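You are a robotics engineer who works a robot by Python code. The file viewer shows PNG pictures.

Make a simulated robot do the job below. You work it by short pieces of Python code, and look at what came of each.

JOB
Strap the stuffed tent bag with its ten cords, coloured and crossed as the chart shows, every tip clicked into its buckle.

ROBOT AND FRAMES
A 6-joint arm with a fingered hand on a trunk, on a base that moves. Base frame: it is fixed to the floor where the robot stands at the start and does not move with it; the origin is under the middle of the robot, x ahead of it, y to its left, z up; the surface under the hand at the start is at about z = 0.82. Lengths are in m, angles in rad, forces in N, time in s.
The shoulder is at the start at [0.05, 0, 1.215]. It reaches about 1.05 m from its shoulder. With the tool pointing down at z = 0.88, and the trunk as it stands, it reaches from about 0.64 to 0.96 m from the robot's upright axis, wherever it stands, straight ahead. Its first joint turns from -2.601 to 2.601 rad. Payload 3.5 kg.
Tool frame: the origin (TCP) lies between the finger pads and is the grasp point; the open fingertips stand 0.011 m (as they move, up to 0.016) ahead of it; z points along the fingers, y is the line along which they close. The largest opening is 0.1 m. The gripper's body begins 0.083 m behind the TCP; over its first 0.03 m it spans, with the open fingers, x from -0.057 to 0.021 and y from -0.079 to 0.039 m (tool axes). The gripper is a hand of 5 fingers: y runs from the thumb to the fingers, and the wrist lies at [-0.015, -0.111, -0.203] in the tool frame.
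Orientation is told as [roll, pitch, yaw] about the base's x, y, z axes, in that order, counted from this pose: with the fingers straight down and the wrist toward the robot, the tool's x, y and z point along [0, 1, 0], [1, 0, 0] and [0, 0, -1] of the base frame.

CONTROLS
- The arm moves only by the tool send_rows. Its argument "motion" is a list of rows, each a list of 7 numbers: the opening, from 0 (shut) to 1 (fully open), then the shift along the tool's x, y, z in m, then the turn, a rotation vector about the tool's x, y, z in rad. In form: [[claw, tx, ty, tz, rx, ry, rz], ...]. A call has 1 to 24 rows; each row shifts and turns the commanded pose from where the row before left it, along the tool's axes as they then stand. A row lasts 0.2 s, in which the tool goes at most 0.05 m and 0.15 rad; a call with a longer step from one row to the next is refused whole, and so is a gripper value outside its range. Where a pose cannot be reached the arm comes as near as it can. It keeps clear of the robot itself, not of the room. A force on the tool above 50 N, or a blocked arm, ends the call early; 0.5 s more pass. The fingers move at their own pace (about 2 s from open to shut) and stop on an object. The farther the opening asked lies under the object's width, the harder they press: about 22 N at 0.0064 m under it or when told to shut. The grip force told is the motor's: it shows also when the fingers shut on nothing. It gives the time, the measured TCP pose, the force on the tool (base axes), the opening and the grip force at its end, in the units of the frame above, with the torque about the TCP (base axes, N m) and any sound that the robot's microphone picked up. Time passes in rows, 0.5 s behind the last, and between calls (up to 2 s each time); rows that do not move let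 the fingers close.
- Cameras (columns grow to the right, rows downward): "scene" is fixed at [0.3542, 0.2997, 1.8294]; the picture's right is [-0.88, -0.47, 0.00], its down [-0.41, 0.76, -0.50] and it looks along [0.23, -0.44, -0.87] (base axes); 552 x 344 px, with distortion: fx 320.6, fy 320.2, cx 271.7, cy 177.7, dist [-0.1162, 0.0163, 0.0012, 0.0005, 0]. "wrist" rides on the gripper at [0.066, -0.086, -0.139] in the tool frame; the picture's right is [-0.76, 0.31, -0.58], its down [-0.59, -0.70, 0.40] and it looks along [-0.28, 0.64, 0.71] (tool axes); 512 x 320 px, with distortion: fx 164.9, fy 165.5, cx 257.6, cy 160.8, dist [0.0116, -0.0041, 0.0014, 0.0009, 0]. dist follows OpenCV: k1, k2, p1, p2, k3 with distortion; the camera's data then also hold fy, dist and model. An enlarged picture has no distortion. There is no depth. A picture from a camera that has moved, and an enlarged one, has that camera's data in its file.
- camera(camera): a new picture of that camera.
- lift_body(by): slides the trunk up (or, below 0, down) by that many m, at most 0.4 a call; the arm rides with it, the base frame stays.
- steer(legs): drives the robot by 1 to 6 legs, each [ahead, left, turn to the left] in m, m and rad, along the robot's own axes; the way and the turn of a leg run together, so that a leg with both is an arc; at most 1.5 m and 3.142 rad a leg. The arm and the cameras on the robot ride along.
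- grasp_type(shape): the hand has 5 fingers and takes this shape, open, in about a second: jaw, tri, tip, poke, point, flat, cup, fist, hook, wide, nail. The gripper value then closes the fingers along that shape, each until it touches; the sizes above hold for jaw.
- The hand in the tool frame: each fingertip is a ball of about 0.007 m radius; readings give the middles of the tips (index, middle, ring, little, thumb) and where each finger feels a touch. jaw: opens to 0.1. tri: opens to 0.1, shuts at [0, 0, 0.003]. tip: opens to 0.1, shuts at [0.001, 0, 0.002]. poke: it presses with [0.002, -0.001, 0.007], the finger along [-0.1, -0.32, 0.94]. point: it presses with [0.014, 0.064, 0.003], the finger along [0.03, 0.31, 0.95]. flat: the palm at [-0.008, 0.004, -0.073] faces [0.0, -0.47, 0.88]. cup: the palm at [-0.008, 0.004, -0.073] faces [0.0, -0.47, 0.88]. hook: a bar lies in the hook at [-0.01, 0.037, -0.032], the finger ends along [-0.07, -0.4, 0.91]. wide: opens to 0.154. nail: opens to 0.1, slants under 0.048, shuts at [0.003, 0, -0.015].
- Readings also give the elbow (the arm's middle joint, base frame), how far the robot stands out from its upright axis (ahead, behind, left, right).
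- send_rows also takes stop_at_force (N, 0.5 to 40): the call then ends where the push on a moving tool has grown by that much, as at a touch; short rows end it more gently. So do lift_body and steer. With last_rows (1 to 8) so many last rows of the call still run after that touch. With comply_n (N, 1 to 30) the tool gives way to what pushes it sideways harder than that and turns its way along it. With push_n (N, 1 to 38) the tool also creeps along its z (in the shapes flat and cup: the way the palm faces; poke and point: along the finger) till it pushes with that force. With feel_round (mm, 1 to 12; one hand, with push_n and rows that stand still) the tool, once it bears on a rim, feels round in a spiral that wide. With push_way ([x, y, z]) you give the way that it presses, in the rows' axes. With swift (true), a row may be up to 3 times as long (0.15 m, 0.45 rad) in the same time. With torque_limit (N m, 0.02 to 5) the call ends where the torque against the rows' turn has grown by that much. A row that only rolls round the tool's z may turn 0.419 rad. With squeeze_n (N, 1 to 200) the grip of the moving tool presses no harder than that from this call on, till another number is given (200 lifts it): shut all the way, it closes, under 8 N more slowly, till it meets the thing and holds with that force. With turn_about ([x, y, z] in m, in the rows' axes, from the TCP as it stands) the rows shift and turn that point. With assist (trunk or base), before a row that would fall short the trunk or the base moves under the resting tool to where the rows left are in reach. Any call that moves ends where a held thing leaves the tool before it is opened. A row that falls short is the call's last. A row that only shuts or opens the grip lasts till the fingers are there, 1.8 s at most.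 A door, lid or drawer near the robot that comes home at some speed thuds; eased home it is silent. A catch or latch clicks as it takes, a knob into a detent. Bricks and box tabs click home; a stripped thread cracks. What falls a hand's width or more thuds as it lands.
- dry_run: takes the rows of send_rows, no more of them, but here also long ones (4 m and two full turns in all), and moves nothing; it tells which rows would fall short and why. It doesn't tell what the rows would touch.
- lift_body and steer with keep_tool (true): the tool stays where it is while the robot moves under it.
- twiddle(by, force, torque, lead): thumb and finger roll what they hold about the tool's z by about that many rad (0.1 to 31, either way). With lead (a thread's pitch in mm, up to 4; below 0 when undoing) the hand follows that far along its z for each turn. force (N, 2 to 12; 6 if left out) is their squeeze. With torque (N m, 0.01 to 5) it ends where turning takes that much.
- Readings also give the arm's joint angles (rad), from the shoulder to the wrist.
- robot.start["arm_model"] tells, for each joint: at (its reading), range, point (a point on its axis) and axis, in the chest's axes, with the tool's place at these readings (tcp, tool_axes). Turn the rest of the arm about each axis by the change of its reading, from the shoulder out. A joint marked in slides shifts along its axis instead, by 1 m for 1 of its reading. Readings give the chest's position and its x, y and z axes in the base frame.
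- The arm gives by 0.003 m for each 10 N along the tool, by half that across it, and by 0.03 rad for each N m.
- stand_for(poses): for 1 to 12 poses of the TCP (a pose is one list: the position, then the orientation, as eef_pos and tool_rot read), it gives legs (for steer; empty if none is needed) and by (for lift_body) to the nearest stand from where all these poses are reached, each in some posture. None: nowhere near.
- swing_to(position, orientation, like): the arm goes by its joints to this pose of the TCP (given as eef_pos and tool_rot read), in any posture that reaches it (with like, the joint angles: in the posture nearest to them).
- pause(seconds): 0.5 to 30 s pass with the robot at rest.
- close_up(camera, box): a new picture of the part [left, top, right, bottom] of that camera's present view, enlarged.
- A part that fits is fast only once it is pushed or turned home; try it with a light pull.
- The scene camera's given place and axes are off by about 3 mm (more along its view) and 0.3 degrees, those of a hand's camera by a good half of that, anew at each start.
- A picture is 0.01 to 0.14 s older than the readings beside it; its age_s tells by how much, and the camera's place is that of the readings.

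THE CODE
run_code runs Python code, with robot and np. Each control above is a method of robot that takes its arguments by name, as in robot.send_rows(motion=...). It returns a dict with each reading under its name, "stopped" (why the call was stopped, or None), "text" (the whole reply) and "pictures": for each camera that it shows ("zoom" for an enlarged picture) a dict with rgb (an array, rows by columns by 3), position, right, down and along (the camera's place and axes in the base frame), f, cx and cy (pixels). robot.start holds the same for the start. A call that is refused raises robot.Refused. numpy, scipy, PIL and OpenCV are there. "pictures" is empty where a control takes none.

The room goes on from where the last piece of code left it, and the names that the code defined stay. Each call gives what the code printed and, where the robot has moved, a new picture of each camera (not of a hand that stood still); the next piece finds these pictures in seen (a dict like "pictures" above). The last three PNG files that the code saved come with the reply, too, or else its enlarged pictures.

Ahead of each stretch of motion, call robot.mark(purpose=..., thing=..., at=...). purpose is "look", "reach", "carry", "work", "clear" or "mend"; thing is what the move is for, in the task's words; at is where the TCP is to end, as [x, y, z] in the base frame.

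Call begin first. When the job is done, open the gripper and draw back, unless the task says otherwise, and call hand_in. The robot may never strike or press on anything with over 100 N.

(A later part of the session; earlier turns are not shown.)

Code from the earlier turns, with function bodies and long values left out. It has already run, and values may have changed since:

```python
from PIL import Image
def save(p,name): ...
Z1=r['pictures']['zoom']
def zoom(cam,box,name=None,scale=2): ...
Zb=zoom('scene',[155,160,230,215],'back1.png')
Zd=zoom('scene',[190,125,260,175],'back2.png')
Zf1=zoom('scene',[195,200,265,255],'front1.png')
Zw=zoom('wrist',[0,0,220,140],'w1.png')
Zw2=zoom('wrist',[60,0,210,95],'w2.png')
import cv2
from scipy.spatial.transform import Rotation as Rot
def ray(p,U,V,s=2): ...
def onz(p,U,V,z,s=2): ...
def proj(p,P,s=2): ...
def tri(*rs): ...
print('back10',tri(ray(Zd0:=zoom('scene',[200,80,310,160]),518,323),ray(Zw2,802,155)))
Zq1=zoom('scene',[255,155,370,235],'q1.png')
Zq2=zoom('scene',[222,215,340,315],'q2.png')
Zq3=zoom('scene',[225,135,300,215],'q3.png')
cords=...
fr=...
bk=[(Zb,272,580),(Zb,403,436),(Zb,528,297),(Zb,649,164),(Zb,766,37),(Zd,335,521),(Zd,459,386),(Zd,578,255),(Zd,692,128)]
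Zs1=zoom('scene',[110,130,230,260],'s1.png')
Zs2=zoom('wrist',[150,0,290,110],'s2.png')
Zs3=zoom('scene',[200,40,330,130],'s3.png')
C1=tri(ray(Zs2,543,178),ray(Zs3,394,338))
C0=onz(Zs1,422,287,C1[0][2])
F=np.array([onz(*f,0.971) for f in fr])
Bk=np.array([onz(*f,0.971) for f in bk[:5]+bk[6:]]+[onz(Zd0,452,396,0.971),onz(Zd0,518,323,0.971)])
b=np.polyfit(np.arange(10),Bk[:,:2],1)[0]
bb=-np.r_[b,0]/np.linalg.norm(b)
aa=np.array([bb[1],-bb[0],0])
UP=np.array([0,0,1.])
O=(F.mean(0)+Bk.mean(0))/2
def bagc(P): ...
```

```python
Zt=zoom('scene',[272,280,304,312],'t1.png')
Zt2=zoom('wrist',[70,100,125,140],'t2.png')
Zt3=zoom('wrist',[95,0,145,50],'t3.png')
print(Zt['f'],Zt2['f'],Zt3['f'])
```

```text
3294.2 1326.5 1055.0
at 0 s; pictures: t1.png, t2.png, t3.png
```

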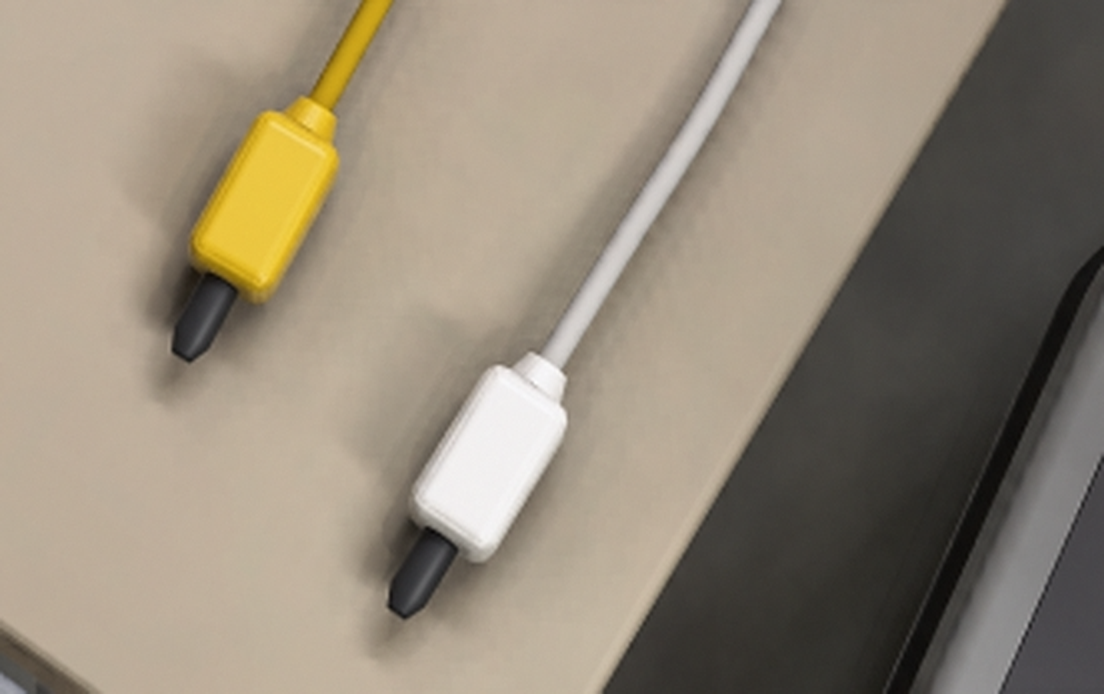

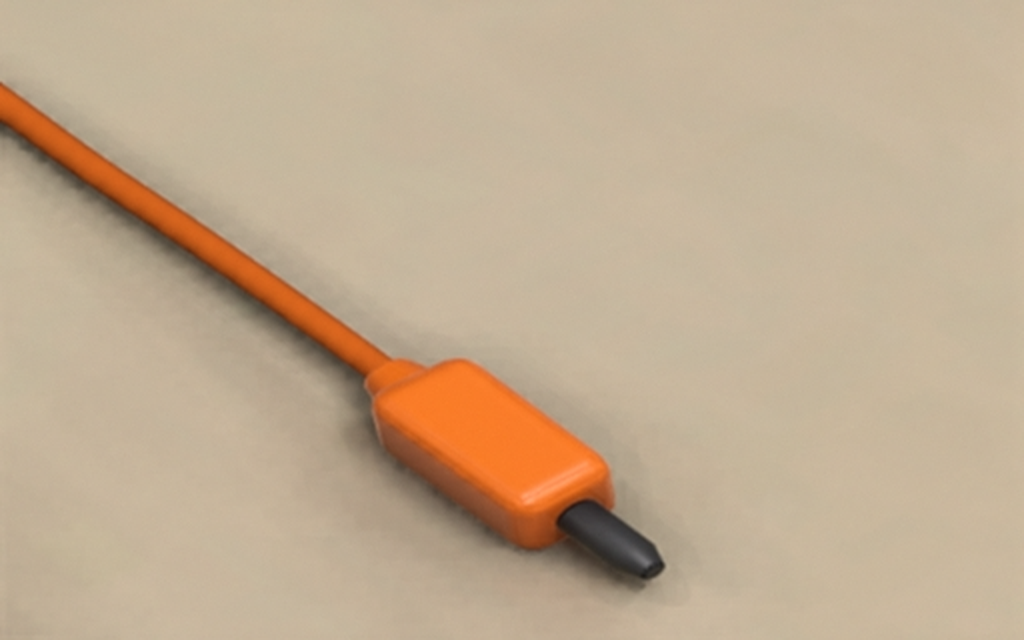

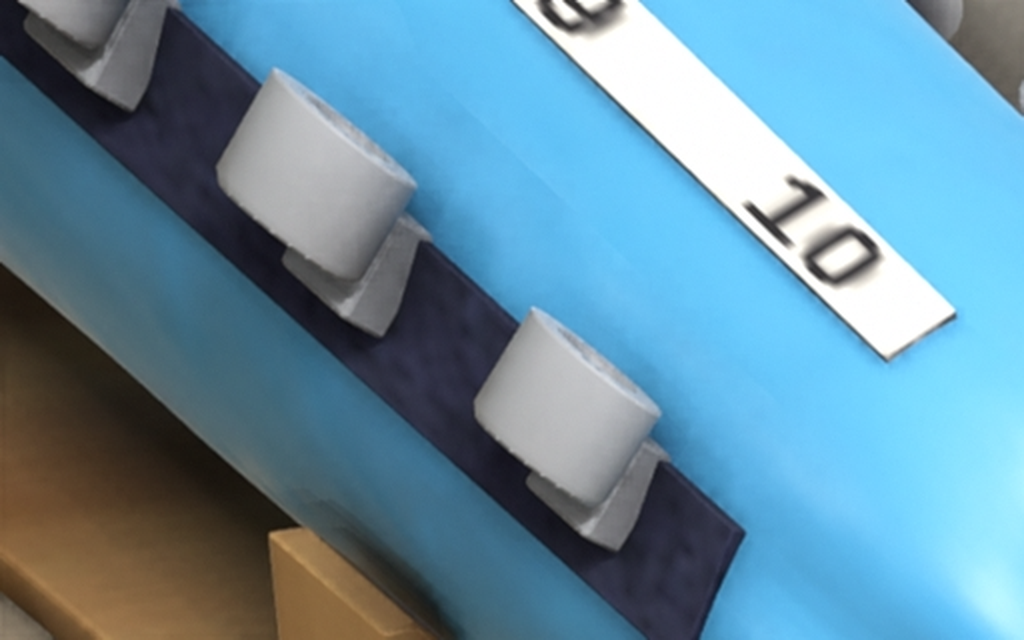

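```python
def big(p,s=2):
    im=Image.fromarray(np.asarray(p['rgb']).astype(np.uint8)); return np.array(im.resize((im.width*s,im.height*s),Image.LANCZOS))
def poly(im,p,P,c=(255,0,0),closed=False,s=2):
    q=proj(p,np.array(P),s); cv2.polylines(im,[np.round(q*16).astype(np.int32)],closed,c,1,cv2.LINE_AA,4)
def circ(C,ax,r,n=36):
    ax=ax/np.linalg.norm(ax); u=np.cross(ax,[0.3,0.9,0.1]); u/=np.linalg.norm(u); v=np.cross(ax,u)
    t=np.linspace(0,2*np.pi,n); return C+r*(np.outer(np.cos(t),u)+np.outer(np.sin(t),v))
def bdir(side,th): # insertion direction; side=-1 front, +1 back
    return side*aa*np.sin(th)-UP*np.cos(th)
ims=[]
for p,C in [(Zf1,F[1]),(Zt3,tri(ray(Zd0,843,494),ray(Zw2,460,194))[0]),(Zb,Bk[2])]:
    im=big(p); side=-1 if (C-O)@aa<0 else 1
    for th,c in [(30,(255,0,0)),(40,(0,255,0))]:
        d=bdir(side,np.radians(th))
        poly(im,p,circ(C,d,0.0105),c); poly(im,p,circ(C+0.02*d,d,0.0105),c)
    poly(im,p,circ(C,d,0.006),(255,255,0));poly(im,p,circ(C,d,0.0035),(255,255,0))
    u,v=proj(p,C).astype(int); ims.append(cv2.resize(im[v-110:v+140,u-140:u+140],None,fx=2,fy=2,interpolation=cv2.INTER_CUBIC))
Image.fromarray(np.hstack(ims)).save('fit.png')
def drawtip(im,p,C,d,t,L=0.024,W=0.013,H=0.012,PL=0.014,c=(0,255,0)):
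    y=np.cross(d,t)
    for s in(-1,1):
        poly(im,p,[C+d*L/2*i+y*W/2*j+t*H/2*s for i,j in[(1,1),(1,-1),(-1,-1),(-1,1)]],c,True)
    for i in(-1,1):
        for j in(-1,1): poly(im,p,[C+d*L/2*i+y*W/2*j+t*H/2*s for s in(-1,1)],c)
    poly(im,p,[C+d*L/2,C+d*(L/2+PL)],(255,0,255))
im=big(Zt2); tp=onz(Zt2,654,571,0.8265); rr=onz(Zt2,380,368,0.8265); d=(tp-rr)/np.linalg.norm(tp-rr); print(np.linalg.norm(tp-rr))
drawtip(im,Zt2,tp-0.026*d,d,UP); Image.fromarray(im).save('fit2.png')
im=big(Zt); tp=onz(Zt,398,611,0.8265); rr=onz(Zt,550,362,0.8265); d=(tp-rr)/np.linalg.norm(tp-rr); print(np.linalg.norm(tp-rr))
drawtip(im,Zt,tp-0.026*d,d,UP); Image.fromarray(im).save('fit3.png')
```

```text
0.04141394799212514
0.040273426731379396
at 0 s; pictures: fit.png, fit2.png, fit3.png
```

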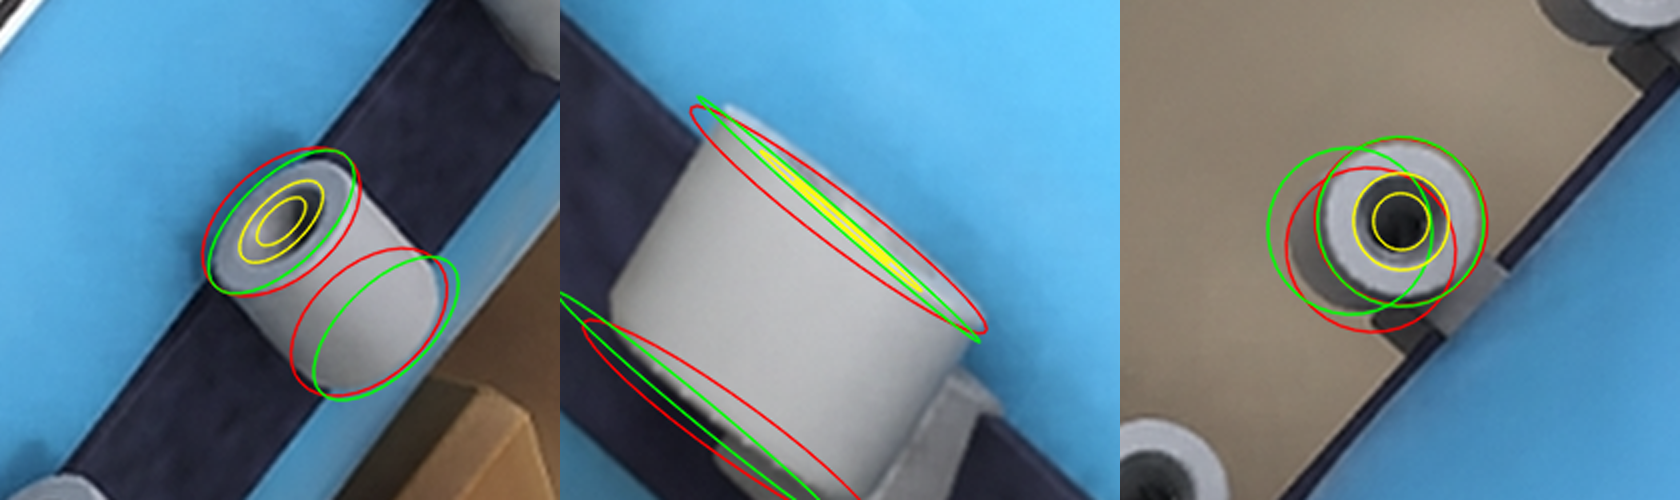

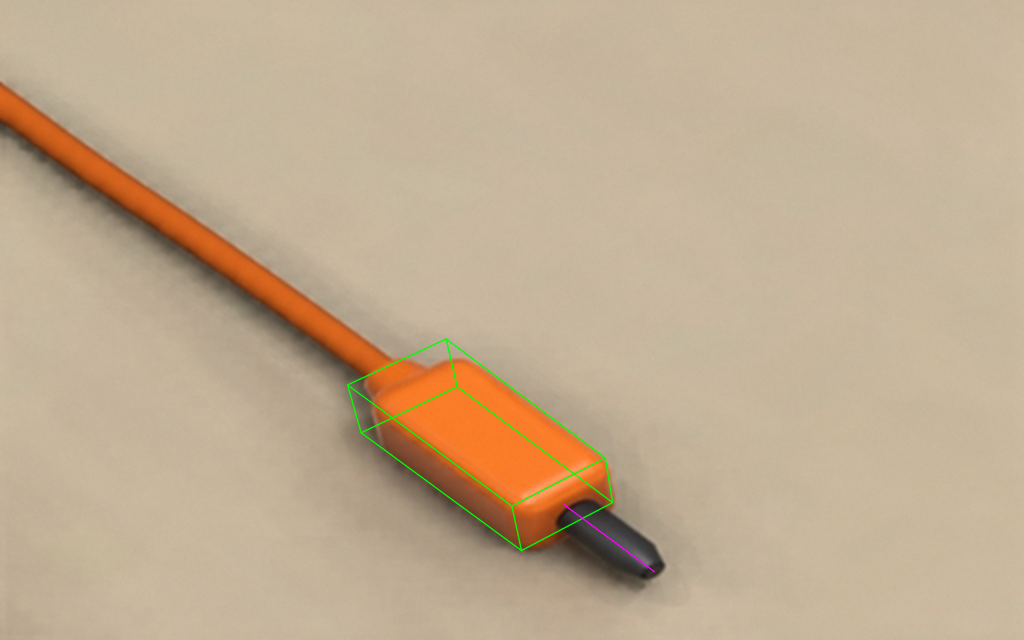

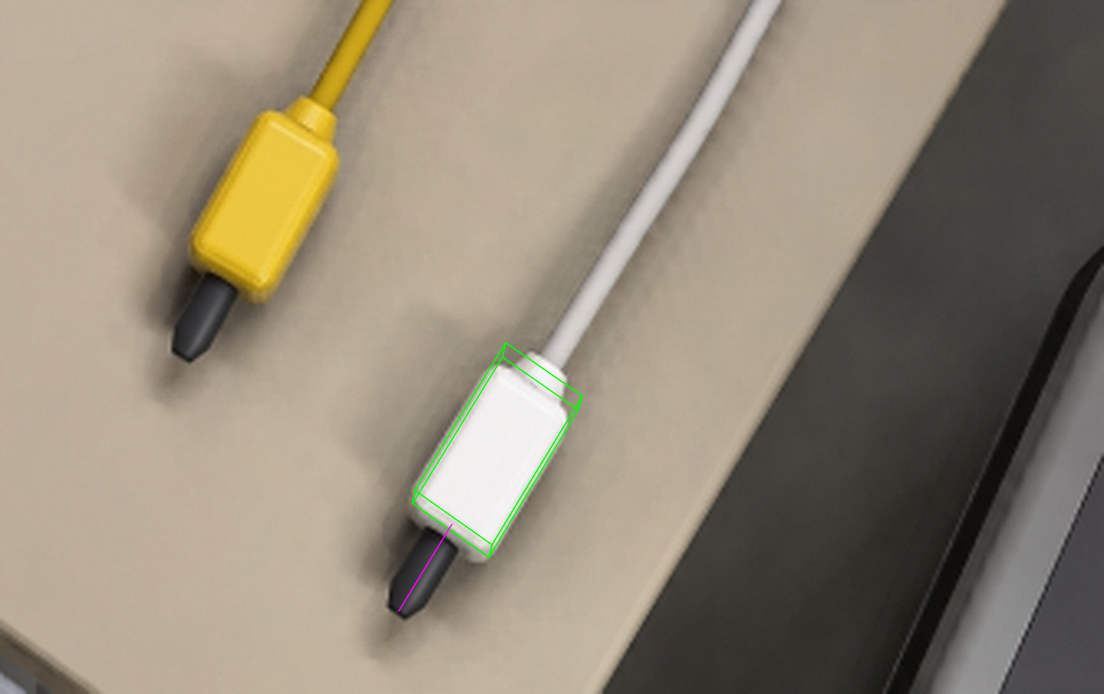

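```python
Zh=zoom('scene',[375,0,490,85],'hand.png')
Zh2=zoom('scene',[280,200,552,344],'base.png')
R0=np.array([[0,1,0],[1,0,0],[0,0,-1.]]).T
def e2R(e): return Rot.from_euler('xyz',e).as_matrix()@R0
def R2e(R): return Rot.from_matrix(R@R0.T).as_euler('xyz')
AM=robot.start['arm_model']
def fk_chest(q):
    T=np.eye(4)
    for i in range(7):
        dq=q[i]-AM['at'][i]; ax=np.array(AM['axis'][i]); pt=np.array(AM['point'][i]); M=np.eye(4)
        if np.linalg.norm(ax)==0: continue
        ax=ax/np.linalg.norm(ax)
        if AM['slides'][i]: M[:3,3]=ax*dq
        else:
            Rr=Rot.from_rotvec(ax*dq).as_matrix(); M[:3,:3]=Rr; M[:3,3]=pt-Rr@pt
        T=T@M
    E=np.eye(4); E[:3,:3]=np.array(AM['tool_axes']).T; E[:3,3]=AM['tcp']
    return T@E
print(fk_chest(AM['at']))
print(fk_chest([0,np.pi/2,0,0,0,0,0]))
E=fk_chest(AM['at']); print('wrist in tool',E[:3,:3].T@(np.array(AM['point'][5])-E[:3,3]), E[:3,:3].T@np.array(AM['axis'][6]))
```

```text
[[-0.0001  1.     -0.0016  0.3585]
 [ 1.      0.0001 -0.0008 -0.6532]
 [-0.0008 -0.0016 -1.     -0.0786]
 [ 0.      0.      0.      1.    ]]
[[-0.0001  0.6029  0.7978  0.7607]
 [ 1.      0.0008 -0.0004  0.016 ]
 [-0.0009  0.7978 -0.6029 -0.0341]
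 [ 0.      0.      0.      1.    ]]
wrist in tool [-0.015  -0.1112 -0.203 ] [-0.      0.6019  0.7986]
at 0 s; pictures: hand.png, base.png
```

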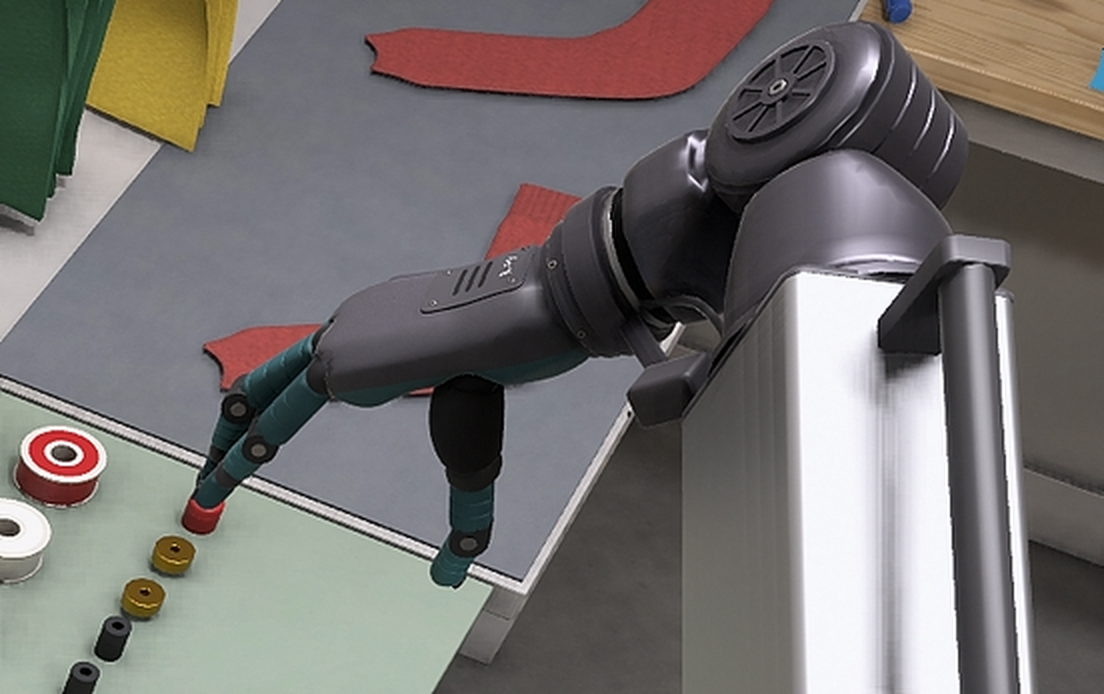

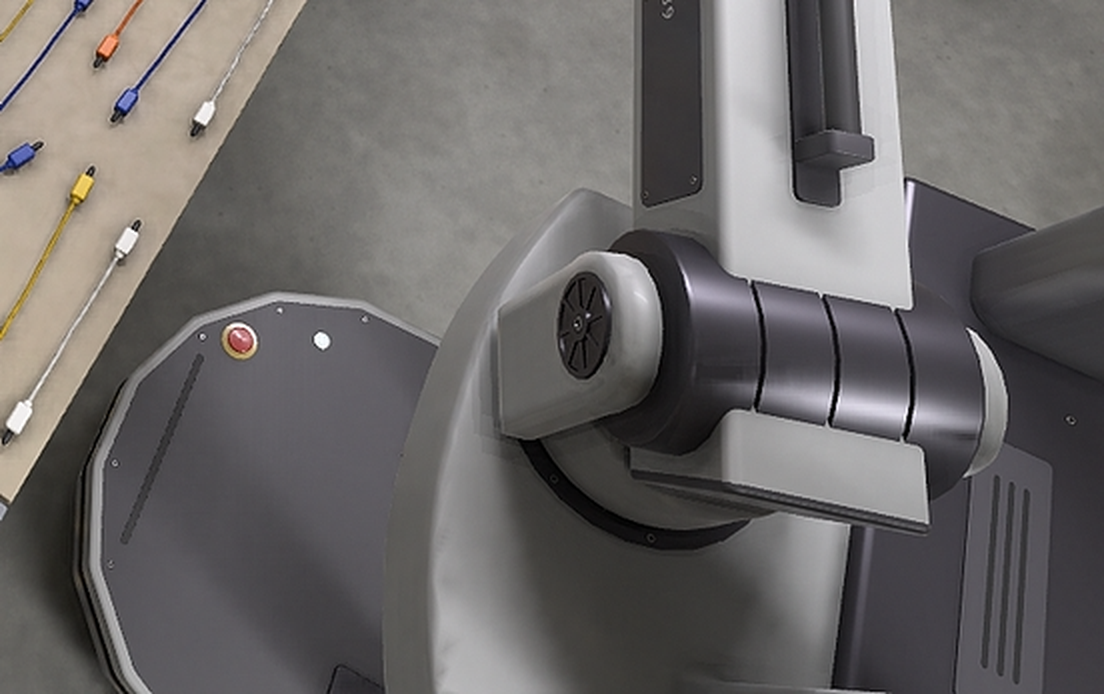

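```python
S0=robot.start['pictures']['scene']
for nm,(u,v,z) in dict(benchL=(466,3,0.8),benchR=(552,35,0.8),benchleg=(545,78,0),sidetable=(428,77,0.82),floorR=(551,200,0),floorR2=(551,120,0)).items(): print(nm,onz(S0,u,v,z,1))
WT=np.array([-0.015,-0.1112,-0.203]); SH=np.array([0.0517,0.001,0.0])
Ez=fk_chest([0,np.pi/2,0,0,0,0,0])[:3,:3]
LIM=np.array(AM['range'])
def Rz(t): return Rot.from_euler('z',t).as_matrix()
def Ry(t): return Rot.from_euler('y',t).as_matrix()
def Rx(t): return Rot.from_euler('x',t).as_matrix()
def ik(P,R,base,zc=1.2134,like=None):
    Rb=Rz(base[2]); W=Rb.T@(P+R@WT-np.array([base[0],base[1],zc]))-SH+[0.004,0,0]
    L=np.linalg.norm(W); q1=-np.arctan2(W[1],W[0]); el=np.arcsin(W[2]/L)
    M=(Rz(-q1)@Ry(-el)).T@Rb.T@R@Ez.T
    a,b_,c=Rot.from_matrix(M).as_euler('XYX')
    w=lambda t:(t+np.pi)%(2*np.pi)-np.pi
    sols=[np.array([q1,el+np.pi/2,0,L-0.48,a,-b_,c]),np.array([q1,el+np.pi/2,0,L-0.48,w(a+np.pi),b_,w(c+np.pi)])]
    if like is None: return sols[0]
    return min(sols,key=lambda s:np.abs(s-like)[4:].sum())
print(ik(np.array([0.3547,-0.6553,1.1357]),e2R([0,-0.001,0]),[0.0014,-0.0004,0.002]))
def okq(q,m=0.0): return all(LIM[i,0]+m*(1 if i==3 else 5)<=q[i]<=LIM[i,1]-m*(1 if i==3 else 5) for i in (0,1,3,4,5,6))
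def graspR(d,t,al,sgn=-1):
    # d pin direction, t block top normal, al tilt; sgn=-1: pin on the tool's -x side
    z=-t*np.cos(al)+d*np.sin(al); x=sgn*(d*np.cos(al)+t*np.sin(al)); return np.stack([x,np.cross(z,x),z],1)
TH=np.radians(30)
def bn(side): return side*aa*np.cos(TH)+UP*np.sin(TH)
BI=np.array([O+aa*0.0783+bb*(0.207-0.046*i) for i in range(10)]); FI=np.array([O-aa*0.0783+bb*(0.207-0.046*i) for i in range(10)])
al=np.radians(45)
Rins=graspR(bdir(1,TH),bn(1),al); print(Rins,R2e(Rins))
for by in(0,-0.1,-0.2,-0.25):
    print(by,[round(ik(BI[i]-0.012*bdir(1,TH),Rins,[0,by,0])[3],3) for i in range(10)])
CP={}
for k,(p,*pts) in cords.items():
    P=[onz(p,*q,0.8265) for q in pts]; CP[k]=P
    for e,(t_,c_) in dict(R=(P[0],P[1]),L=(P[3],P[2])).items():
        d=(t_-c_)/np.linalg.norm(t_-c_); Rg=graspR(d,UP,al)
        print(k,e,'wrist',c_+Rg@WT,[(by,ik(c_,Rg,[0,by,0])[3:].round(2)) for by in (0,-0.25)])
```

```text
benchL [ 0.1616 -1.888   0.8   ]
benchR [-0.3779 -1.8799  0.8   ]
benchleg [-0.8655 -2.7481  0.    ]
sidetable [ 0.2383 -1.0398  0.82  ]
floorR [-0.948  -1.3891  0.    ]
floorR2 [-0.9247 -2.2043  0.    ]
[ 1.2911  1.7481  0.      0.2297  0.6188 -1.5461 -1.2391]
[[-0.9613  0.0975 -0.2576]
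 [ 0.0942  0.9952  0.0252]
 [ 0.2588  0.     -0.9659]] [0.2618 0.     1.4731]
0 [np.float64(0.332), np.float64(0.33), np.float64(0.331), np.float64(0.335), np.float64(0.341), np.float64(0.35), np.float64(0.361), np.float64(0.374), np.float64(0.39), np.float64(0.408)]
-0.1 [np.float64(0.335), np.float64(0.327), np.float64(0.323), np.float64(0.321), np.float64(0.321), np.float64(0.324), np.float64(0.33), np.float64(0.338), np.float64(0.349), np.float64(0.363)]
-0.2 [np.float64(0.349), np.float64(0.337), np.float64(0.326), np.float64(0.319), np.float64(0.313), np.float64(0.311), np.float64(0.311), np.float64(0.314), np.float64(0.319), np.float64(0.327)]
-0.25 [np.float64(0.361), np.float64(0.346), np.float64(0.333), np.float64(0.322), np.float64(0.314), np.float64(0.309), np.float64(0.306), np.float64(0.306), np.float64(0.309), np.float64(0.314)]
Y1 R wrist [ 0.4603 -0.1258  0.9806] [(0, array([ 0.01, -1.22, -0.53,  0.52])), (-0.25, array([ 0.01, -1.14, -1.01,  0.8 ]))]
Y1 L wrist [ 0.6703 -0.2338  0.9806] [(0, array([ 0.22,  0.48, -2.09,  2.67])), (-0.25, array([ 0.18,  0.74, -1.86,  2.98]))]
B1 R wrist [ 0.4177 -0.0925  0.9806] [(0, array([-0.03, -1.3 , -0.54,  0.63])), (-0.25, array([-0.02, -1.13, -1.07,  0.87]))]
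B1 L wrist [ 0.6311 -0.1978  0.9806] [(0, array([ 0.18,  0.5 , -2.05,  2.69])), (-0.25, array([ 0.15,  0.77, -1.81,  3.01]))]
O1 R wrist [ 0.351  -0.2345  0.9806] [(0, array([-0.03, -1.17, -0.16,  0.24])), (-0.25, array([-0.1 , -1.37, -0.71,  0.89]))]
O1 L wrist [ 0.571  -0.3372  0.9806] [(0, array([ 0.19,  0.23, -2.16,  2.38])), (-0.25, array([ 0.1 ,  0.56, -1.96,  2.75]))]
B2 R wrist [ 0.304  -0.1929  0.9806] [(0, array([-0.08, -1.64, -0.2 ,  0.75])), (-0.25, array([-0.13, -1.33, -0.86,  1.04]))]
B2 L wrist [ 0.5186 -0.3014  0.9806] [(0, array([ 0.13,  0.31, -2.1 ,  2.46])), (-0.25, array([ 0.05,  0.65, -1.85,  2.83]))]
W1 R wrist [ 0.2408 -0.2138  0.9806] [(0, array([-0.11,  3.09, -0.08,  2.16])), (-0.25, array([-0.18, -1.53, -0.78,  1.22]))]
W1 L wrist [ 0.4588 -0.3161  0.9806] [(0, array([ 0.09,  0.15, -2.11,  2.28])), (-0.25, array([-0.  ,  0.55, -1.87,  2.7 ]))]
B3 R wrist [0.4647 0.1123 0.9806] [(0, array([ 0.01, -1.03, -1.29,  0.96])), (-0.25, array([ 0.12, -0.85, -1.67,  1.12]))]
B3 L wrist [ 0.6136 -0.0624  0.9806] [(0, array([ 0.14,  0.86, -1.67,  3.12])), (-0.25, array([ 0.16,  1.  , -1.36, -2.91]))]
Y2 R wrist [0.3179 0.0761 0.9806] [(0, array([-0.12, -1.34, -0.81,  0.98])), (-0.25, array([ 0.  , -1.01, -1.35,  1.  ]))]
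Y2 L wrist [ 0.5469 -0.001   0.9806] [(0, array([ 0.07,  0.63, -1.89,  2.82])), (-0.25, array([ 0.12,  0.88, -1.62, -3.13]))]
W2 R wrist [0.2751 0.1133 0.9806] [(0, array([-0.14, -1.24, -1.01,  1.11])), (-0.25, array([ 0.01, -0.91, -1.51,  1.11]))]
W2 L wrist [0.4904 0.0059 0.9806] [(0, array([ 0.02,  0.68, -1.8 ,  2.86])), (-0.25, array([ 0.08,  0.94, -1.5 , -3.07]))]
at 0 s; pictures: none, as the robot has not moved
```

```python
ST={}
def upd(r,pr=True):
    ST['P']=np.array(r['eef_pos']); ST['R']=e2R(r['tool_rot']); ST['q']=np.array(r['joint angles']); ST['base']=np.array(r['robot x, y, heading']); ST['zc']=r['chest position'][2]; ST['w']=r['gripper_width']; ST['r']=r
    if pr: print('t',r['time_s'],'P',r['eef_pos'],'rot',r['tool_rot'],'F',r['ft_force'],'w',r['gripper_width'],'ff',r['finger_force'],'q',r['joint angles'][3:],'base',r['robot x, y, heading'],'stop',r['stopped'],{k:v for k,v in r.items() if 'sound' in k or 'touch' in k})
    return r
upd(robot.start)
def goto_base(x,y,h=0.0,**kw):
    bx,by,bh=ST['base']; d=Rz(-bh)[:2,:2]@np.array([x-bx,y-by]); dh=h-bh
    if abs(dh)<0.02: dh=0.0
    return upd(robot.steer(legs=[[float(d[0]),float(d[1]),float(dh)]],**kw))
robot.mark(purpose='reach',thing='orange cord',at=[0.4506,-0.376,0.828])
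r=upd(robot.grasp_type(shape='tip')); print(r['text'])
r=goto_base(-0.15,-0.24); print(r['text'])
```

```text
t 0.0 P [0.3547, -0.6553, 1.1357] rot [0.0, -0.001, 0.0] F [-1.2, -0.1, 0.9] w 0.1 ff 0.0 q [0.229, 0.616, -1.545, -1.239] base [0.0014, -0.0004, 0.002] stop None {}
t 0.9 P [0.3551, -0.6555, 1.1359] rot [0.001, -0.001, 0.0] F [0.3, 1.7, 0.2] w 0.0996 ff 0.0 q [0.229, 0.618, -1.545, -1.237] base [0.0014, -0.0004, 0.002] stop None {}
time_s: 0.9
eef_pos: [0.3551, -0.6555, 1.1359]
tool_rot: [0.001, -0.001, 0.0]
ft_force: [0.3, 1.7, 0.2]
wrist_torque: [0.04, 0.02, 0.01]
gripper_width: 0.0996
finger_force: 0.0
shape: tip
fingertips: [[0.0008, 0.0549, -0.0004], [-0.0093, -0.0116, -0.0302], [-0.0244, -0.0154, -0.0368], [-0.0342, -0.0139, -0.043], [0.0001, -0.0581, 0.0028]]
joint angles: [1.286, 1.747, 0.0, 0.229, 0.618, -1.545, -1.237]
elbow: [0.2165, -0.5736, 1.3212]
trunk travel left (down, up): [-0.71, 0.0]
robot x, y, heading: [0.0014, -0.0004, 0.002]
stands out: [0.42, 0.31, 0.31, 0.718]
chest position: [-0.0026, -0.0013, 1.2134]
chest axes: [[1.0, 0.0, 0.0014], [0.0, 1.0, 0.0008], [-0.0014, -0.0008, 1.0]]
t 3.3 P [0.203, -0.8942, 1.1356] rot [0.0, -0.001, 0.0] F [0.0, 0.3, -0.1] w 0.0996 ff 0.0 q [0.227, 0.616, -1.545, -1.237] base [-0.1525, -0.2392, 0.005] stop None {}
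time_s: 3.3
eef_pos: [0.203, -0.8942, 1.1356]
tool_rot: [0.0, -0.001, 0.0]
ft_force: [0.0, 0.3, -0.1]
wrist_torque: [-0.02, 0.03, -0.03]
gripper_width: 0.0996
finger_force: 0.0
shape: tip
fingertips: [[0.0008, 0.0549, -0.0004], [-0.0099, -0.0124, -0.0325], [-0.0242, -0.0158, -0.0411], [-0.0337, -0.0156, -0.0478], [0.0001, -0.0581, 0.0028]]
joint angles: [1.285, 1.747, 0.0, 0.227, 0.616, -1.545, -1.237]
elbow: [0.0668, -0.814, 1.32]
trunk travel left (down, up): [-0.71, 0.0]
robot x, y, heading: [-0.1525, -0.2392, 0.005]
stands out: [0.421, 0.352, 0.31, 0.716]
chest position: [-0.1536, -0.2403, 1.2152]
chest axes: [[1.0, -0.0001, 0.0011], [0.0001, 1.0, 0.0003], [-0.0011, -0.0003, 1.0]]
at 3 s; pictures: scene, wrist
```

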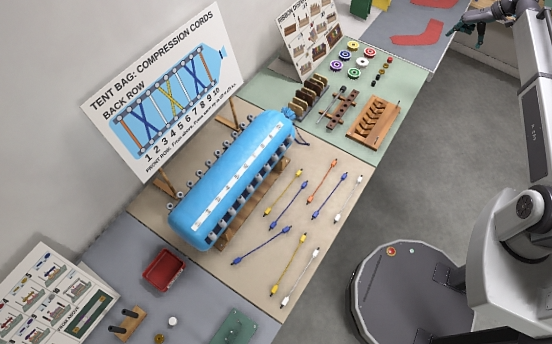

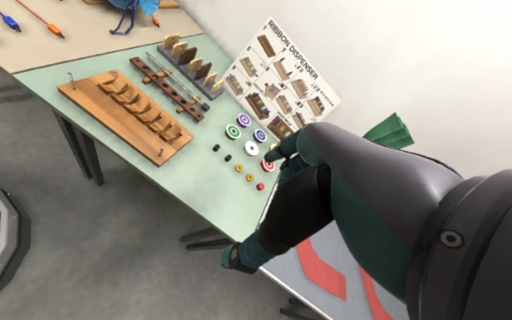

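```python
Za=zoom('wrist',[90,0,200,60],'a.png')
Zb_=zoom('wrist',[200,100,360,290],'b.png')
Zc_=zoom('scene',[430,0,520,60],'c.png')
print(onz(seen['wrist'],100,185,0,1),onz(seen['wrist'],88,178,0,1))
```

```text
[ 0.3595 -0.488   0.    ] [ 0.3621 -0.4189  0.    ]
at 3 s; pictures: a.png, b.png, c.png
```

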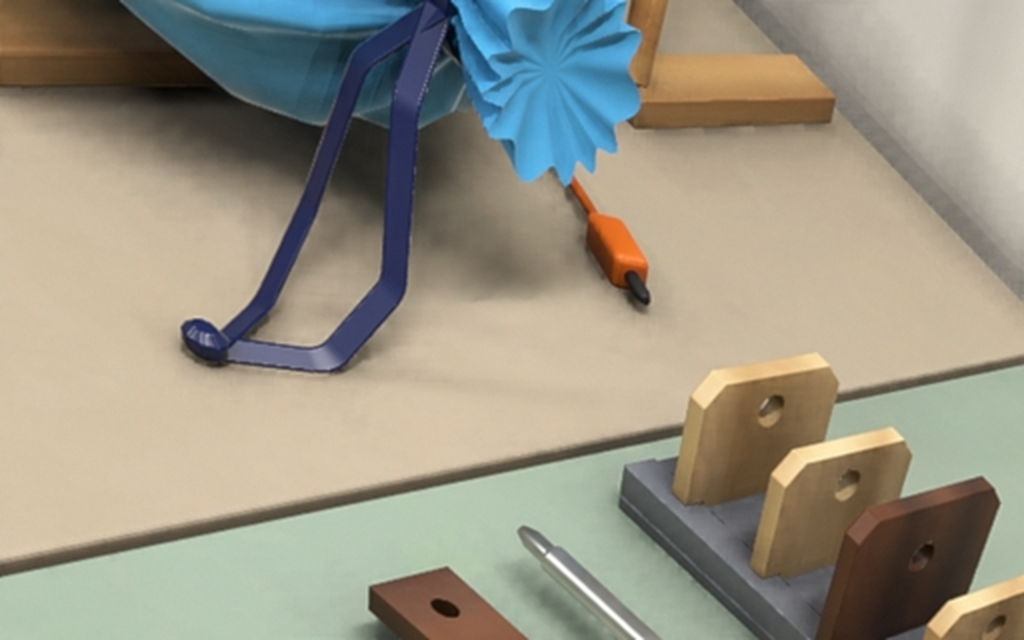

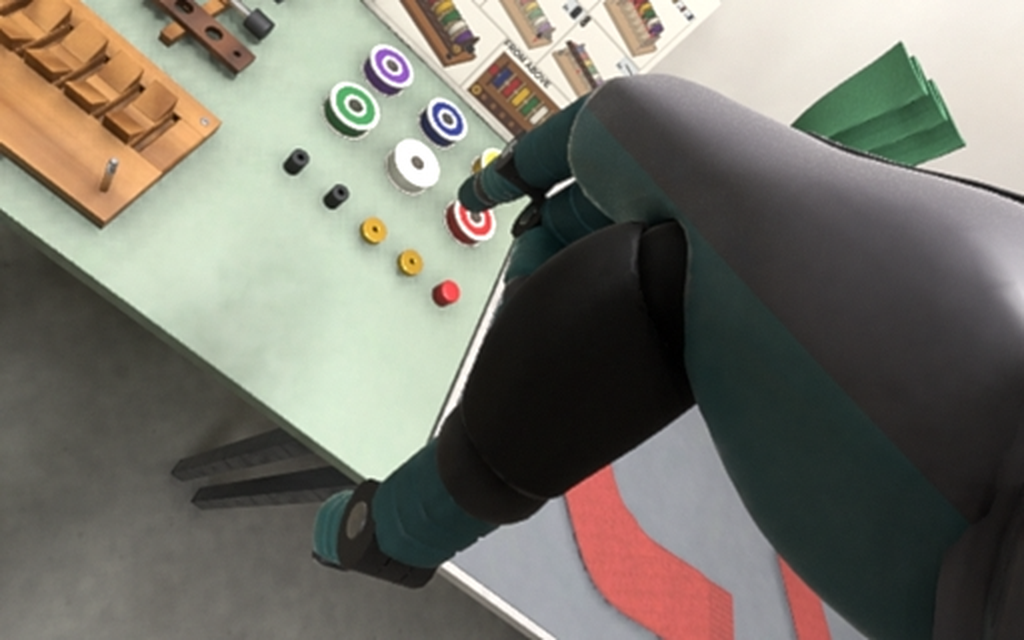

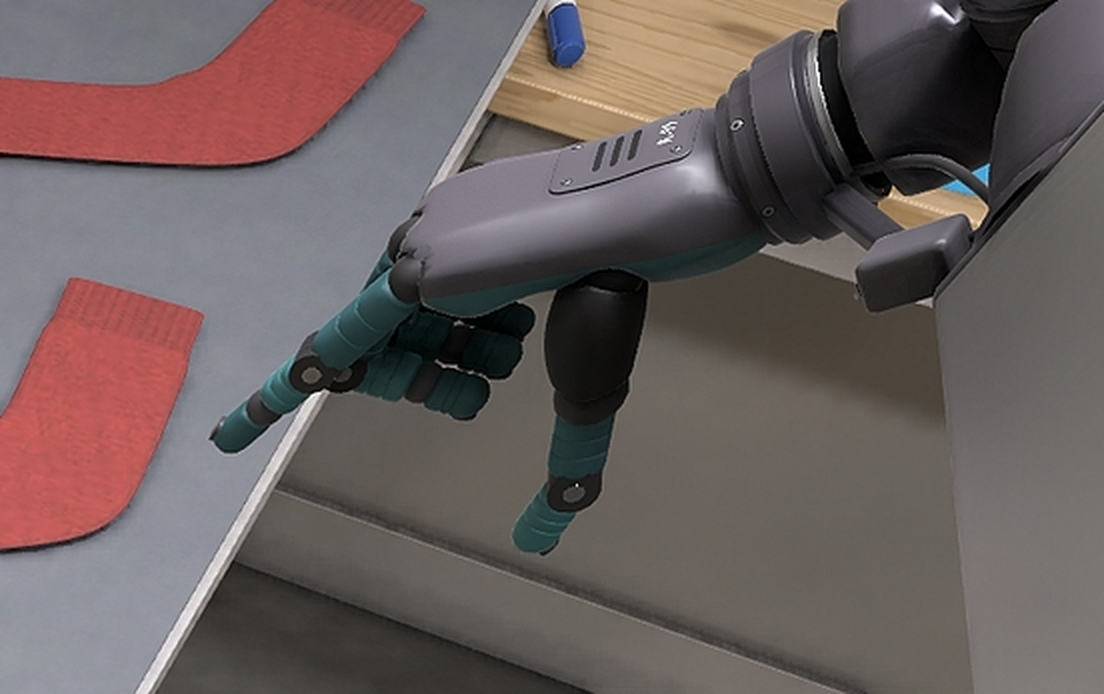

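```python
def upd(r,pr=True):
    ST['P']=np.array(r['eef_pos']); ST['R']=e2R(r['tool_rot']); ST['q']=np.array(r['joint angles'])
    ca=r['chest axes'][0]; h=np.arctan2(ca[1],ca[0]); cp=r['chest position']
    ST['base']=np.array([cp[0]+0.004*np.cos(h),cp[1]+0.004*np.sin(h),h]); ST['zc']=cp[2]; ST['w']=r['gripper_width']; ST['r']=r
    if pr: print('t',r['time_s'],'P',r['eef_pos'],'rot',r['tool_rot'],'F',r['ft_force'],'w',r['gripper_width'],'ff',r['finger_force'],'q',r['joint angles'][3:],'base',ST['base'].round(3),'stop',r['stopped'],{k:v for k,v in r.items() if 'sound' in k or 'touch' in k or 'heard' in k})
    return r
upd(r)
def fk(q,base=None):
    base=ST['base'] if base is None else base
    Rb=Rz(base[2]); B=Rz(-q[0])@Ry(-(q[1]-np.pi/2)); W=B@np.array([q[3]+0.48,0,0])+SH-[0.004,0,0]
    R=Rb@B@Rx(q[4])@Ry(-q[5])@Rx(q[6])@Ez
    U,_,Vt=np.linalg.svd(R); R=U@Vt
    return np.array([base[0],base[1],ST['zc']])+Rb@W-R@WT,R
def IK(P,R,like=None,base=None): return ik(P,R,ST['base'] if base is None else base,ST['zc'],ST['q'] if like is None else like)
def slerp(Ra,Rb_,s): return Ra@Rot.from_rotvec(Rot.from_matrix(Ra.T@Rb_).as_rotvec()*s).as_matrix()
def rang(Ra,Rb_): return Rot.from_matrix(Ra.T@Rb_).magnitude()
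def lin(A,B,n=40): return [(A[0]+(B[0]-A[0])*s,slerp(A[1],B[1],s)) for s in np.linspace(0,1,n)]
def jnt(A,B,n=60,like=None):
    qa=IK(*A,like=like); qb=IK(*B,like=qa); return [fk(qa+(qb-qa)*s) for s in np.linspace(0,1,n)]
def bez(pts,Rs,n=80):
    # bezier through control points; orientation by slerp over the given (s,R) knots
    from scipy.special import comb
    pts=np.array(pts); m=len(pts)-1; out=[]
    for s in np.linspace(0,1,n):
        P=sum(comb(m,i)*s**i*(1-s)**(m-i)*pts[i] for i in range(m+1))
        R=Rs[-1][1] if s>=Rs[-1][0] else Rs[0][1]
        for (s0,Ra),(s1,Rb_) in zip(Rs[:-1],Rs[1:]):
            if s0<=s<=s1: R=slerp(Ra,Rb_,(s-s0)/(s1-s0))
        out.append((P,R))
    return out
def sample(path,v=0.042,w=0.13,ease=True,nmin=1):
    c=np.r_[0,np.cumsum([max(np.linalg.norm(a[0]-b[0])/v,rang(a[1],b[1])/w,1e-9) for a,b in zip(path[:-1],path[1:])])]
    if ease:
        n=max(nmin,int(np.ceil(c[-1]+1.2))); wts=np.ones(n)
        if n>=3: wts[0]=0.5; wts[-1]=0.3
        if n>=8: wts[-2]=0.7
        while wts.sum()<c[-1]: wts=np.insert(wts,1,1.0)
    else: wts=np.ones(max(nmin,int(np.ceil(c[-1]))))
    ss=np.cumsum(wts)/wts.sum()*c[-1]; out=[]
    for s in ss:
        i=min(np.searchsorted(c,s,side='right')-1,len(path)-2); f=min(1,(s-c[i])/(c[i+1]-c[i]))
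        out.append((path[i][0]+(path[i+1][0]-path[i][0])*f,slerp(path[i][1],path[i+1][1],f)))
    return out
def torows(poses,claw,start=None):
    P,R=start if start is not None else (ST['P'],ST['R']); rows=[]
    cl=np.broadcast_to(claw,len(poses))
    for (Pn,Rn),c in zip(poses,cl):
        rows.append([float(c)]+[float(x) for x in R.T@(Pn-P)]+[float(x) for x in Rot.from_matrix(R.T@Rn).as_rotvec()]); P,R=Pn,Rn
    return rows
def check(poses,show=False,base=None,like=None):
    q=ST['q'] if like is None else like; Q=[]
    for P,R in poses: q=IK(P,R,q,base); Q.append(q)
    Q=np.array(Q); bad=[i for i,x in enumerate(Q) if not okq(x)]
    print('n',len(poses),'bad',bad,'min',Q.min(0)[[1,3,4,5,6]].round(3),'max',Q.max(0)[[1,3,4,5,6]].round(3),'maxstep',np.abs(np.diff(Q,axis=0)).max().round(2) if len(Q)>1 else 0)
    if show:
        for (P,R),q in zip(poses,Q): print(P,q)
    return not bad
here=lambda:(ST['P'].copy(),ST['R'].copy())
AL=np.radians(50)
tp,rr=onz(Zt2,654,571,0.8265),onz(Zt2,380,368,0.8265); dO=(tp-rr)/np.linalg.norm(tp-rr); cO=tp-0.024*dO; print(cO,dO,CP['O1'][1])
Rg=graspR(dO,UP,AL); Ph=cO+[0,0,0.045]
path=jnt(here(),(Ph,Rg)); poses=sample(path); check(poses,True)
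rows=torows(poses,0.38); print(robot.dry_run(motion=rows)['text'])
```

```text
t 3.3 P [0.203, -0.8942, 1.1356] rot [0.0, -0.001, 0.0] F [0.0, 0.3, -0.1] w 0.0996 ff 0.0 q [0.227, 0.616, -1.545, -1.237] base [-0.15 -0.24 -0.  ] stop None {}
[ 0.4508 -0.376   0.8265] [-0.0943 -0.9955  0.    ] [ 0.4506 -0.3763  0.8265]
n 18 bad [] min [ 1.154  0.019 -1.208 -1.529 -1.201] max [ 1.733  0.223  0.579 -0.826  0.56 ] maxstep 0.13
[ 0.2145 -0.8848  1.122 ] [ 1.2601  1.7328  0.      0.2234  0.5785 -1.5285 -1.2012]
[ 0.2366 -0.8647  1.0951] [ 1.1996  1.7059  0.      0.214   0.4956 -1.496  -1.1193]
[ 0.2576 -0.8427  1.0687] [ 1.1366  1.6779  0.      0.204   0.409  -1.4619 -1.0341]
[ 0.2773 -0.8189  1.0429] [ 1.0705  1.6485  0.      0.1936  0.3184 -1.4262 -0.9448]
[ 0.2959 -0.7935  1.0179] [ 1.001   1.6177  0.      0.1827  0.223  -1.3887 -0.8508]
[ 0.3133 -0.7663  0.9939] [ 0.9276  1.585   0.      0.1712  0.1222 -1.3491 -0.7514]
[ 0.3296 -0.7374  0.9711] [ 0.8495  1.5503  0.      0.1588  0.015  -1.3069 -0.6459]
[ 0.3451 -0.7069  0.9499] [ 0.7663  1.5134  0.      0.1458 -0.0991 -1.262  -0.5334]
[ 0.3598 -0.6748  0.9308] [ 0.6779  1.4741  0.      0.1319 -0.2205 -1.2143 -0.4137]
[ 0.3742 -0.641   0.9142] [ 0.5846  1.4327  0.      0.1172 -0.3484 -1.164  -0.2876]
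[ 0.3883 -0.6058  0.9008] [ 0.4881  1.3898  0.      0.102  -0.4808 -1.1118 -0.1571]
[ 0.4021 -0.5694  0.8906] [ 0.3909  1.3466  0.      0.0867 -0.6143 -1.0594 -0.0256]
[ 0.4152 -0.5321  0.8834] [ 0.2957  1.3043  0.      0.0718 -0.745  -1.0081  0.1032]
[ 0.4272 -0.494   0.8785] [ 0.2044  1.2638  0.      0.0574 -0.8702 -0.9589  0.2266]
[ 0.4374 -0.4552  0.8754] [ 0.1179  1.2253  0.      0.0438 -0.989  -0.9121  0.3437]
[ 0.4454 -0.4158  0.8732] [ 0.036   1.1889  0.      0.0309 -1.1013 -0.8679  0.4543]
[ 0.4494 -0.388   0.872 ] [-0.0189  1.1646  0.      0.0223 -1.1767 -0.8384  0.5286]
[ 0.4508 -0.376   0.8715] [-0.0418  1.1544  0.      0.0187 -1.2081 -0.826   0.5596]
every row is in reach
fingertips at the last pose, as now bent (base frame): [[0.507, -0.38, 0.872], [0.442, -0.356, 0.9], [0.437, -0.358, 0.918], [0.437, -0.359, 0.93], [0.394, -0.372, 0.871]]
at 3 s; pictures: scene, wrist
```

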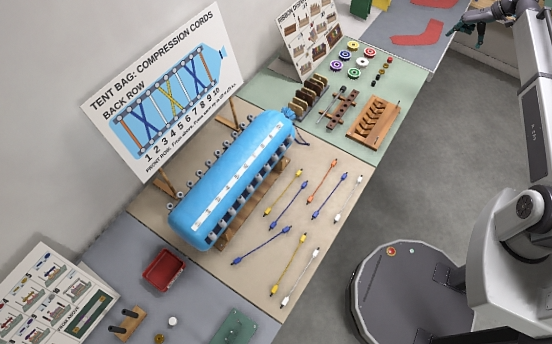

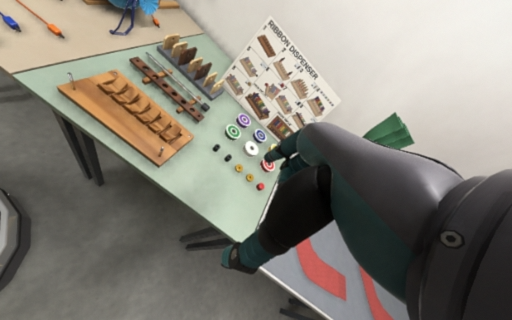

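```python
def bump(path,h,peak=0.6):
    n=len(path); out=[]
    k=np.log(0.5)/np.log(peak)
    for i,(P,R) in enumerate(path):
        s=i/(n-1); out.append((P+UP*h*np.sin(np.pi*s**k),R))
    return out
def run(poses,claw,pr=True,**kw):
    rows=torows(poses,claw)
    for i in range(0,len(rows),24):
        r=upd(robot.send_rows(motion=rows[i:i+24],**kw),pr)
        if r['stopped']: break
    ST['goal']=poses[-1]
    if pr: print('  err mm',((ST['P']-poses[-1][0])*1000).round(1),'rad',round(rang(ST['R'],poses[-1][1]),4))
    return r
path=jnt(here(),(Ph,Rg))
qa=IK(*here()); qb=IK(Ph,Rg)
path=[]
for s in np.linspace(0,1,80):
    q=qa+(qb-qa)*s; q[1]+=0.2*np.sin(np.pi*s**2); q[5]-=0.0; path.append(fk(q))
poses=sample(path); ok=check(poses,True)
if ok: r=run(poses,0.38); print(r['text'])
```

```text
n 19 bad [] min [ 1.154  0.019 -1.208 -1.529 -1.201] max [ 1.733  0.223  0.578 -0.826  0.56 ] maxstep 0.13
[ 0.2145 -0.8848  1.1222] [ 1.2601  1.7331  0.      0.2234  0.5785 -1.5286 -1.2011]
[ 0.2373 -0.8644  1.0965] [ 1.198   1.7082  0.      0.2137  0.4933 -1.495  -1.1172]
[ 0.26   -0.8418  1.0726] [ 1.1307  1.6842  0.      0.2031  0.401  -1.4587 -1.0262]
[ 0.2827 -0.8169  1.0512] [ 1.0572  1.6617  0.      0.1915  0.3    -1.419  -0.9267]
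[ 0.3058 -0.7898  1.0331] [ 0.9761  1.6413  0.      0.1788  0.1888 -1.3753 -0.817 ]
[ 0.3297 -0.7607  1.0197] [ 0.8871  1.6237  0.      0.1648  0.0667 -1.3273 -0.6967]
[ 0.3543 -0.7302  1.0122] [ 0.7918  1.6098  0.      0.1498 -0.0641 -1.2758 -0.5678]
[ 0.3791 -0.699   1.0105] [ 0.6943  1.5989  0.      0.1345 -0.1979 -1.2232 -0.4359]
[ 0.4032 -0.6672  1.0124] [ 0.5982  1.5886  0.      0.1194 -0.3298 -1.1714 -0.306 ]
[ 0.4257 -0.6342  1.0149] [ 0.5052  1.5747  0.      0.1047 -0.4573 -1.1212 -0.1803]
[ 0.4455 -0.5995  1.0144] [ 0.4156  1.5529  0.      0.0906 -0.5804 -1.0728 -0.059 ]
[ 0.4613 -0.5634  1.0081] [ 0.3305  1.5194  0.      0.0773 -0.6972 -1.0269  0.0561]
[ 0.4718 -0.5274  0.9947] [ 0.2523  1.4737  0.      0.0649 -0.8045 -0.9846  0.1618]
[ 0.4768 -0.4929  0.9752] [ 0.1822  1.4185  0.      0.0539 -0.9007 -0.9468  0.2567]
[ 0.4765 -0.4607  0.9517] [ 0.1195  1.3571  0.      0.044  -0.9868 -0.913   0.3414]
[ 0.4717 -0.4307  0.9258] [ 0.0625  1.2917  0.      0.0351 -1.0651 -0.8822  0.4186]
[ 0.4629 -0.4026  0.8987] [ 0.0092  1.2238  0.      0.0267 -1.1381 -0.8536  0.4906]
[ 0.4547 -0.3838  0.8797] [-0.0266  1.1754  0.      0.0211 -1.1873 -0.8342  0.539 ]
[ 0.4508 -0.376   0.8715] [-0.0418  1.1544  0.      0.0187 -1.2081 -0.826   0.5596]
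t 8.2 P [0.4518, -0.3752, 0.8725] rot [-0.872, -0.001, -0.094] F [-0.1, -0.5, 0.4] w 0.0366 ff 0.0 q [0.019, -1.201, -0.827, 0.55] base [-0.149 -0.239 -0.   ] stop None {}
  err mm [1.  0.8 1. ] rad 0.0013
time_s: 8.2
eef_pos: [0.4518, -0.3752, 0.8725]
tool_rot: [-0.872, -0.001, -0.094]
ft_force: [-0.1, -0.5, 0.4]
wrist_torque: [-0.03, 0.0, -0.02]
gripper_width: 0.0366
finger_force: 0.0
shape: tip
fingertips: [[-0.0001, 0.0254, 0.0042], [-0.0099, -0.0124, -0.0325], [-0.0242, -0.0158, -0.0411], [-0.0337, -0.0156, -0.0478], [0.0005, -0.0266, 0.0031]]
joint angles: [-0.04, 1.159, 0.0, 0.019, -1.201, -0.827, 0.55]
elbow: [0.2661, -0.225, 1.0576]
joints allow a turn about the tool's z of: [2.094, -2.793]
trunk travel left (down, up): [-0.71, 0.0]
robot x, y, heading: [-0.1524, -0.2389, 0.005]
stands out: [0.651, 0.352, 0.31, 0.31]
chest position: [-0.1526, -0.2394, 1.2141]
chest axes: [[1.0, -0.0001, 0.0008], [0.0001, 1.0, -0.0006], [-0.0008, 0.0006, 1.0]]
at 8 s; pictures: scene, wrist
```

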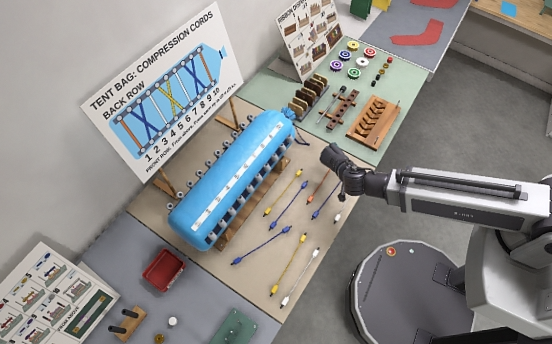

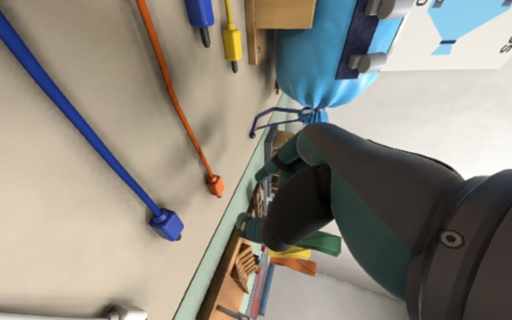

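```python
def zoomat(cam,P,half,name=None):
    p=robot.camera(camera=cam)['pictures'][cam]; u,v=proj(p,P,1); H,W=p['rgb'].shape[:2]
    hw=half*1.6
    u=min(max(u,hw),W-hw); v=min(max(v,half),H-half)
    return zoom(cam,[int(round(u-hw)),int(round(v-half)),int(round(u+hw)),int(round(v+half))],name)
def tipsW(r=None):
    r=ST['r'] if r is None else r
    return np.array(r['eef_pos'])+np.array(r['fingertips'])@e2R(r['tool_rot']).T
def drawfing(im,p,c=(255,255,0)):
    T=tipsW()
    for i in(0,4): poly(im,p,circ(T[i],T[i]-p['position'],0.007),c)
def show(im,name): Image.fromarray(im).save(name)
p=zoomat('wrist',cO+[0,0,0.025],45); im=big(p); drawtip(im,p,cO,dO,UP,L=0.023,PL=0.0125); drawfing(im,p); show(im,'a.png'); Wh1=p
Zu=zoom('wrist',[220,10,330,130],'b.png')
```

```text
at 8 s; pictures: a.png, b.png
```

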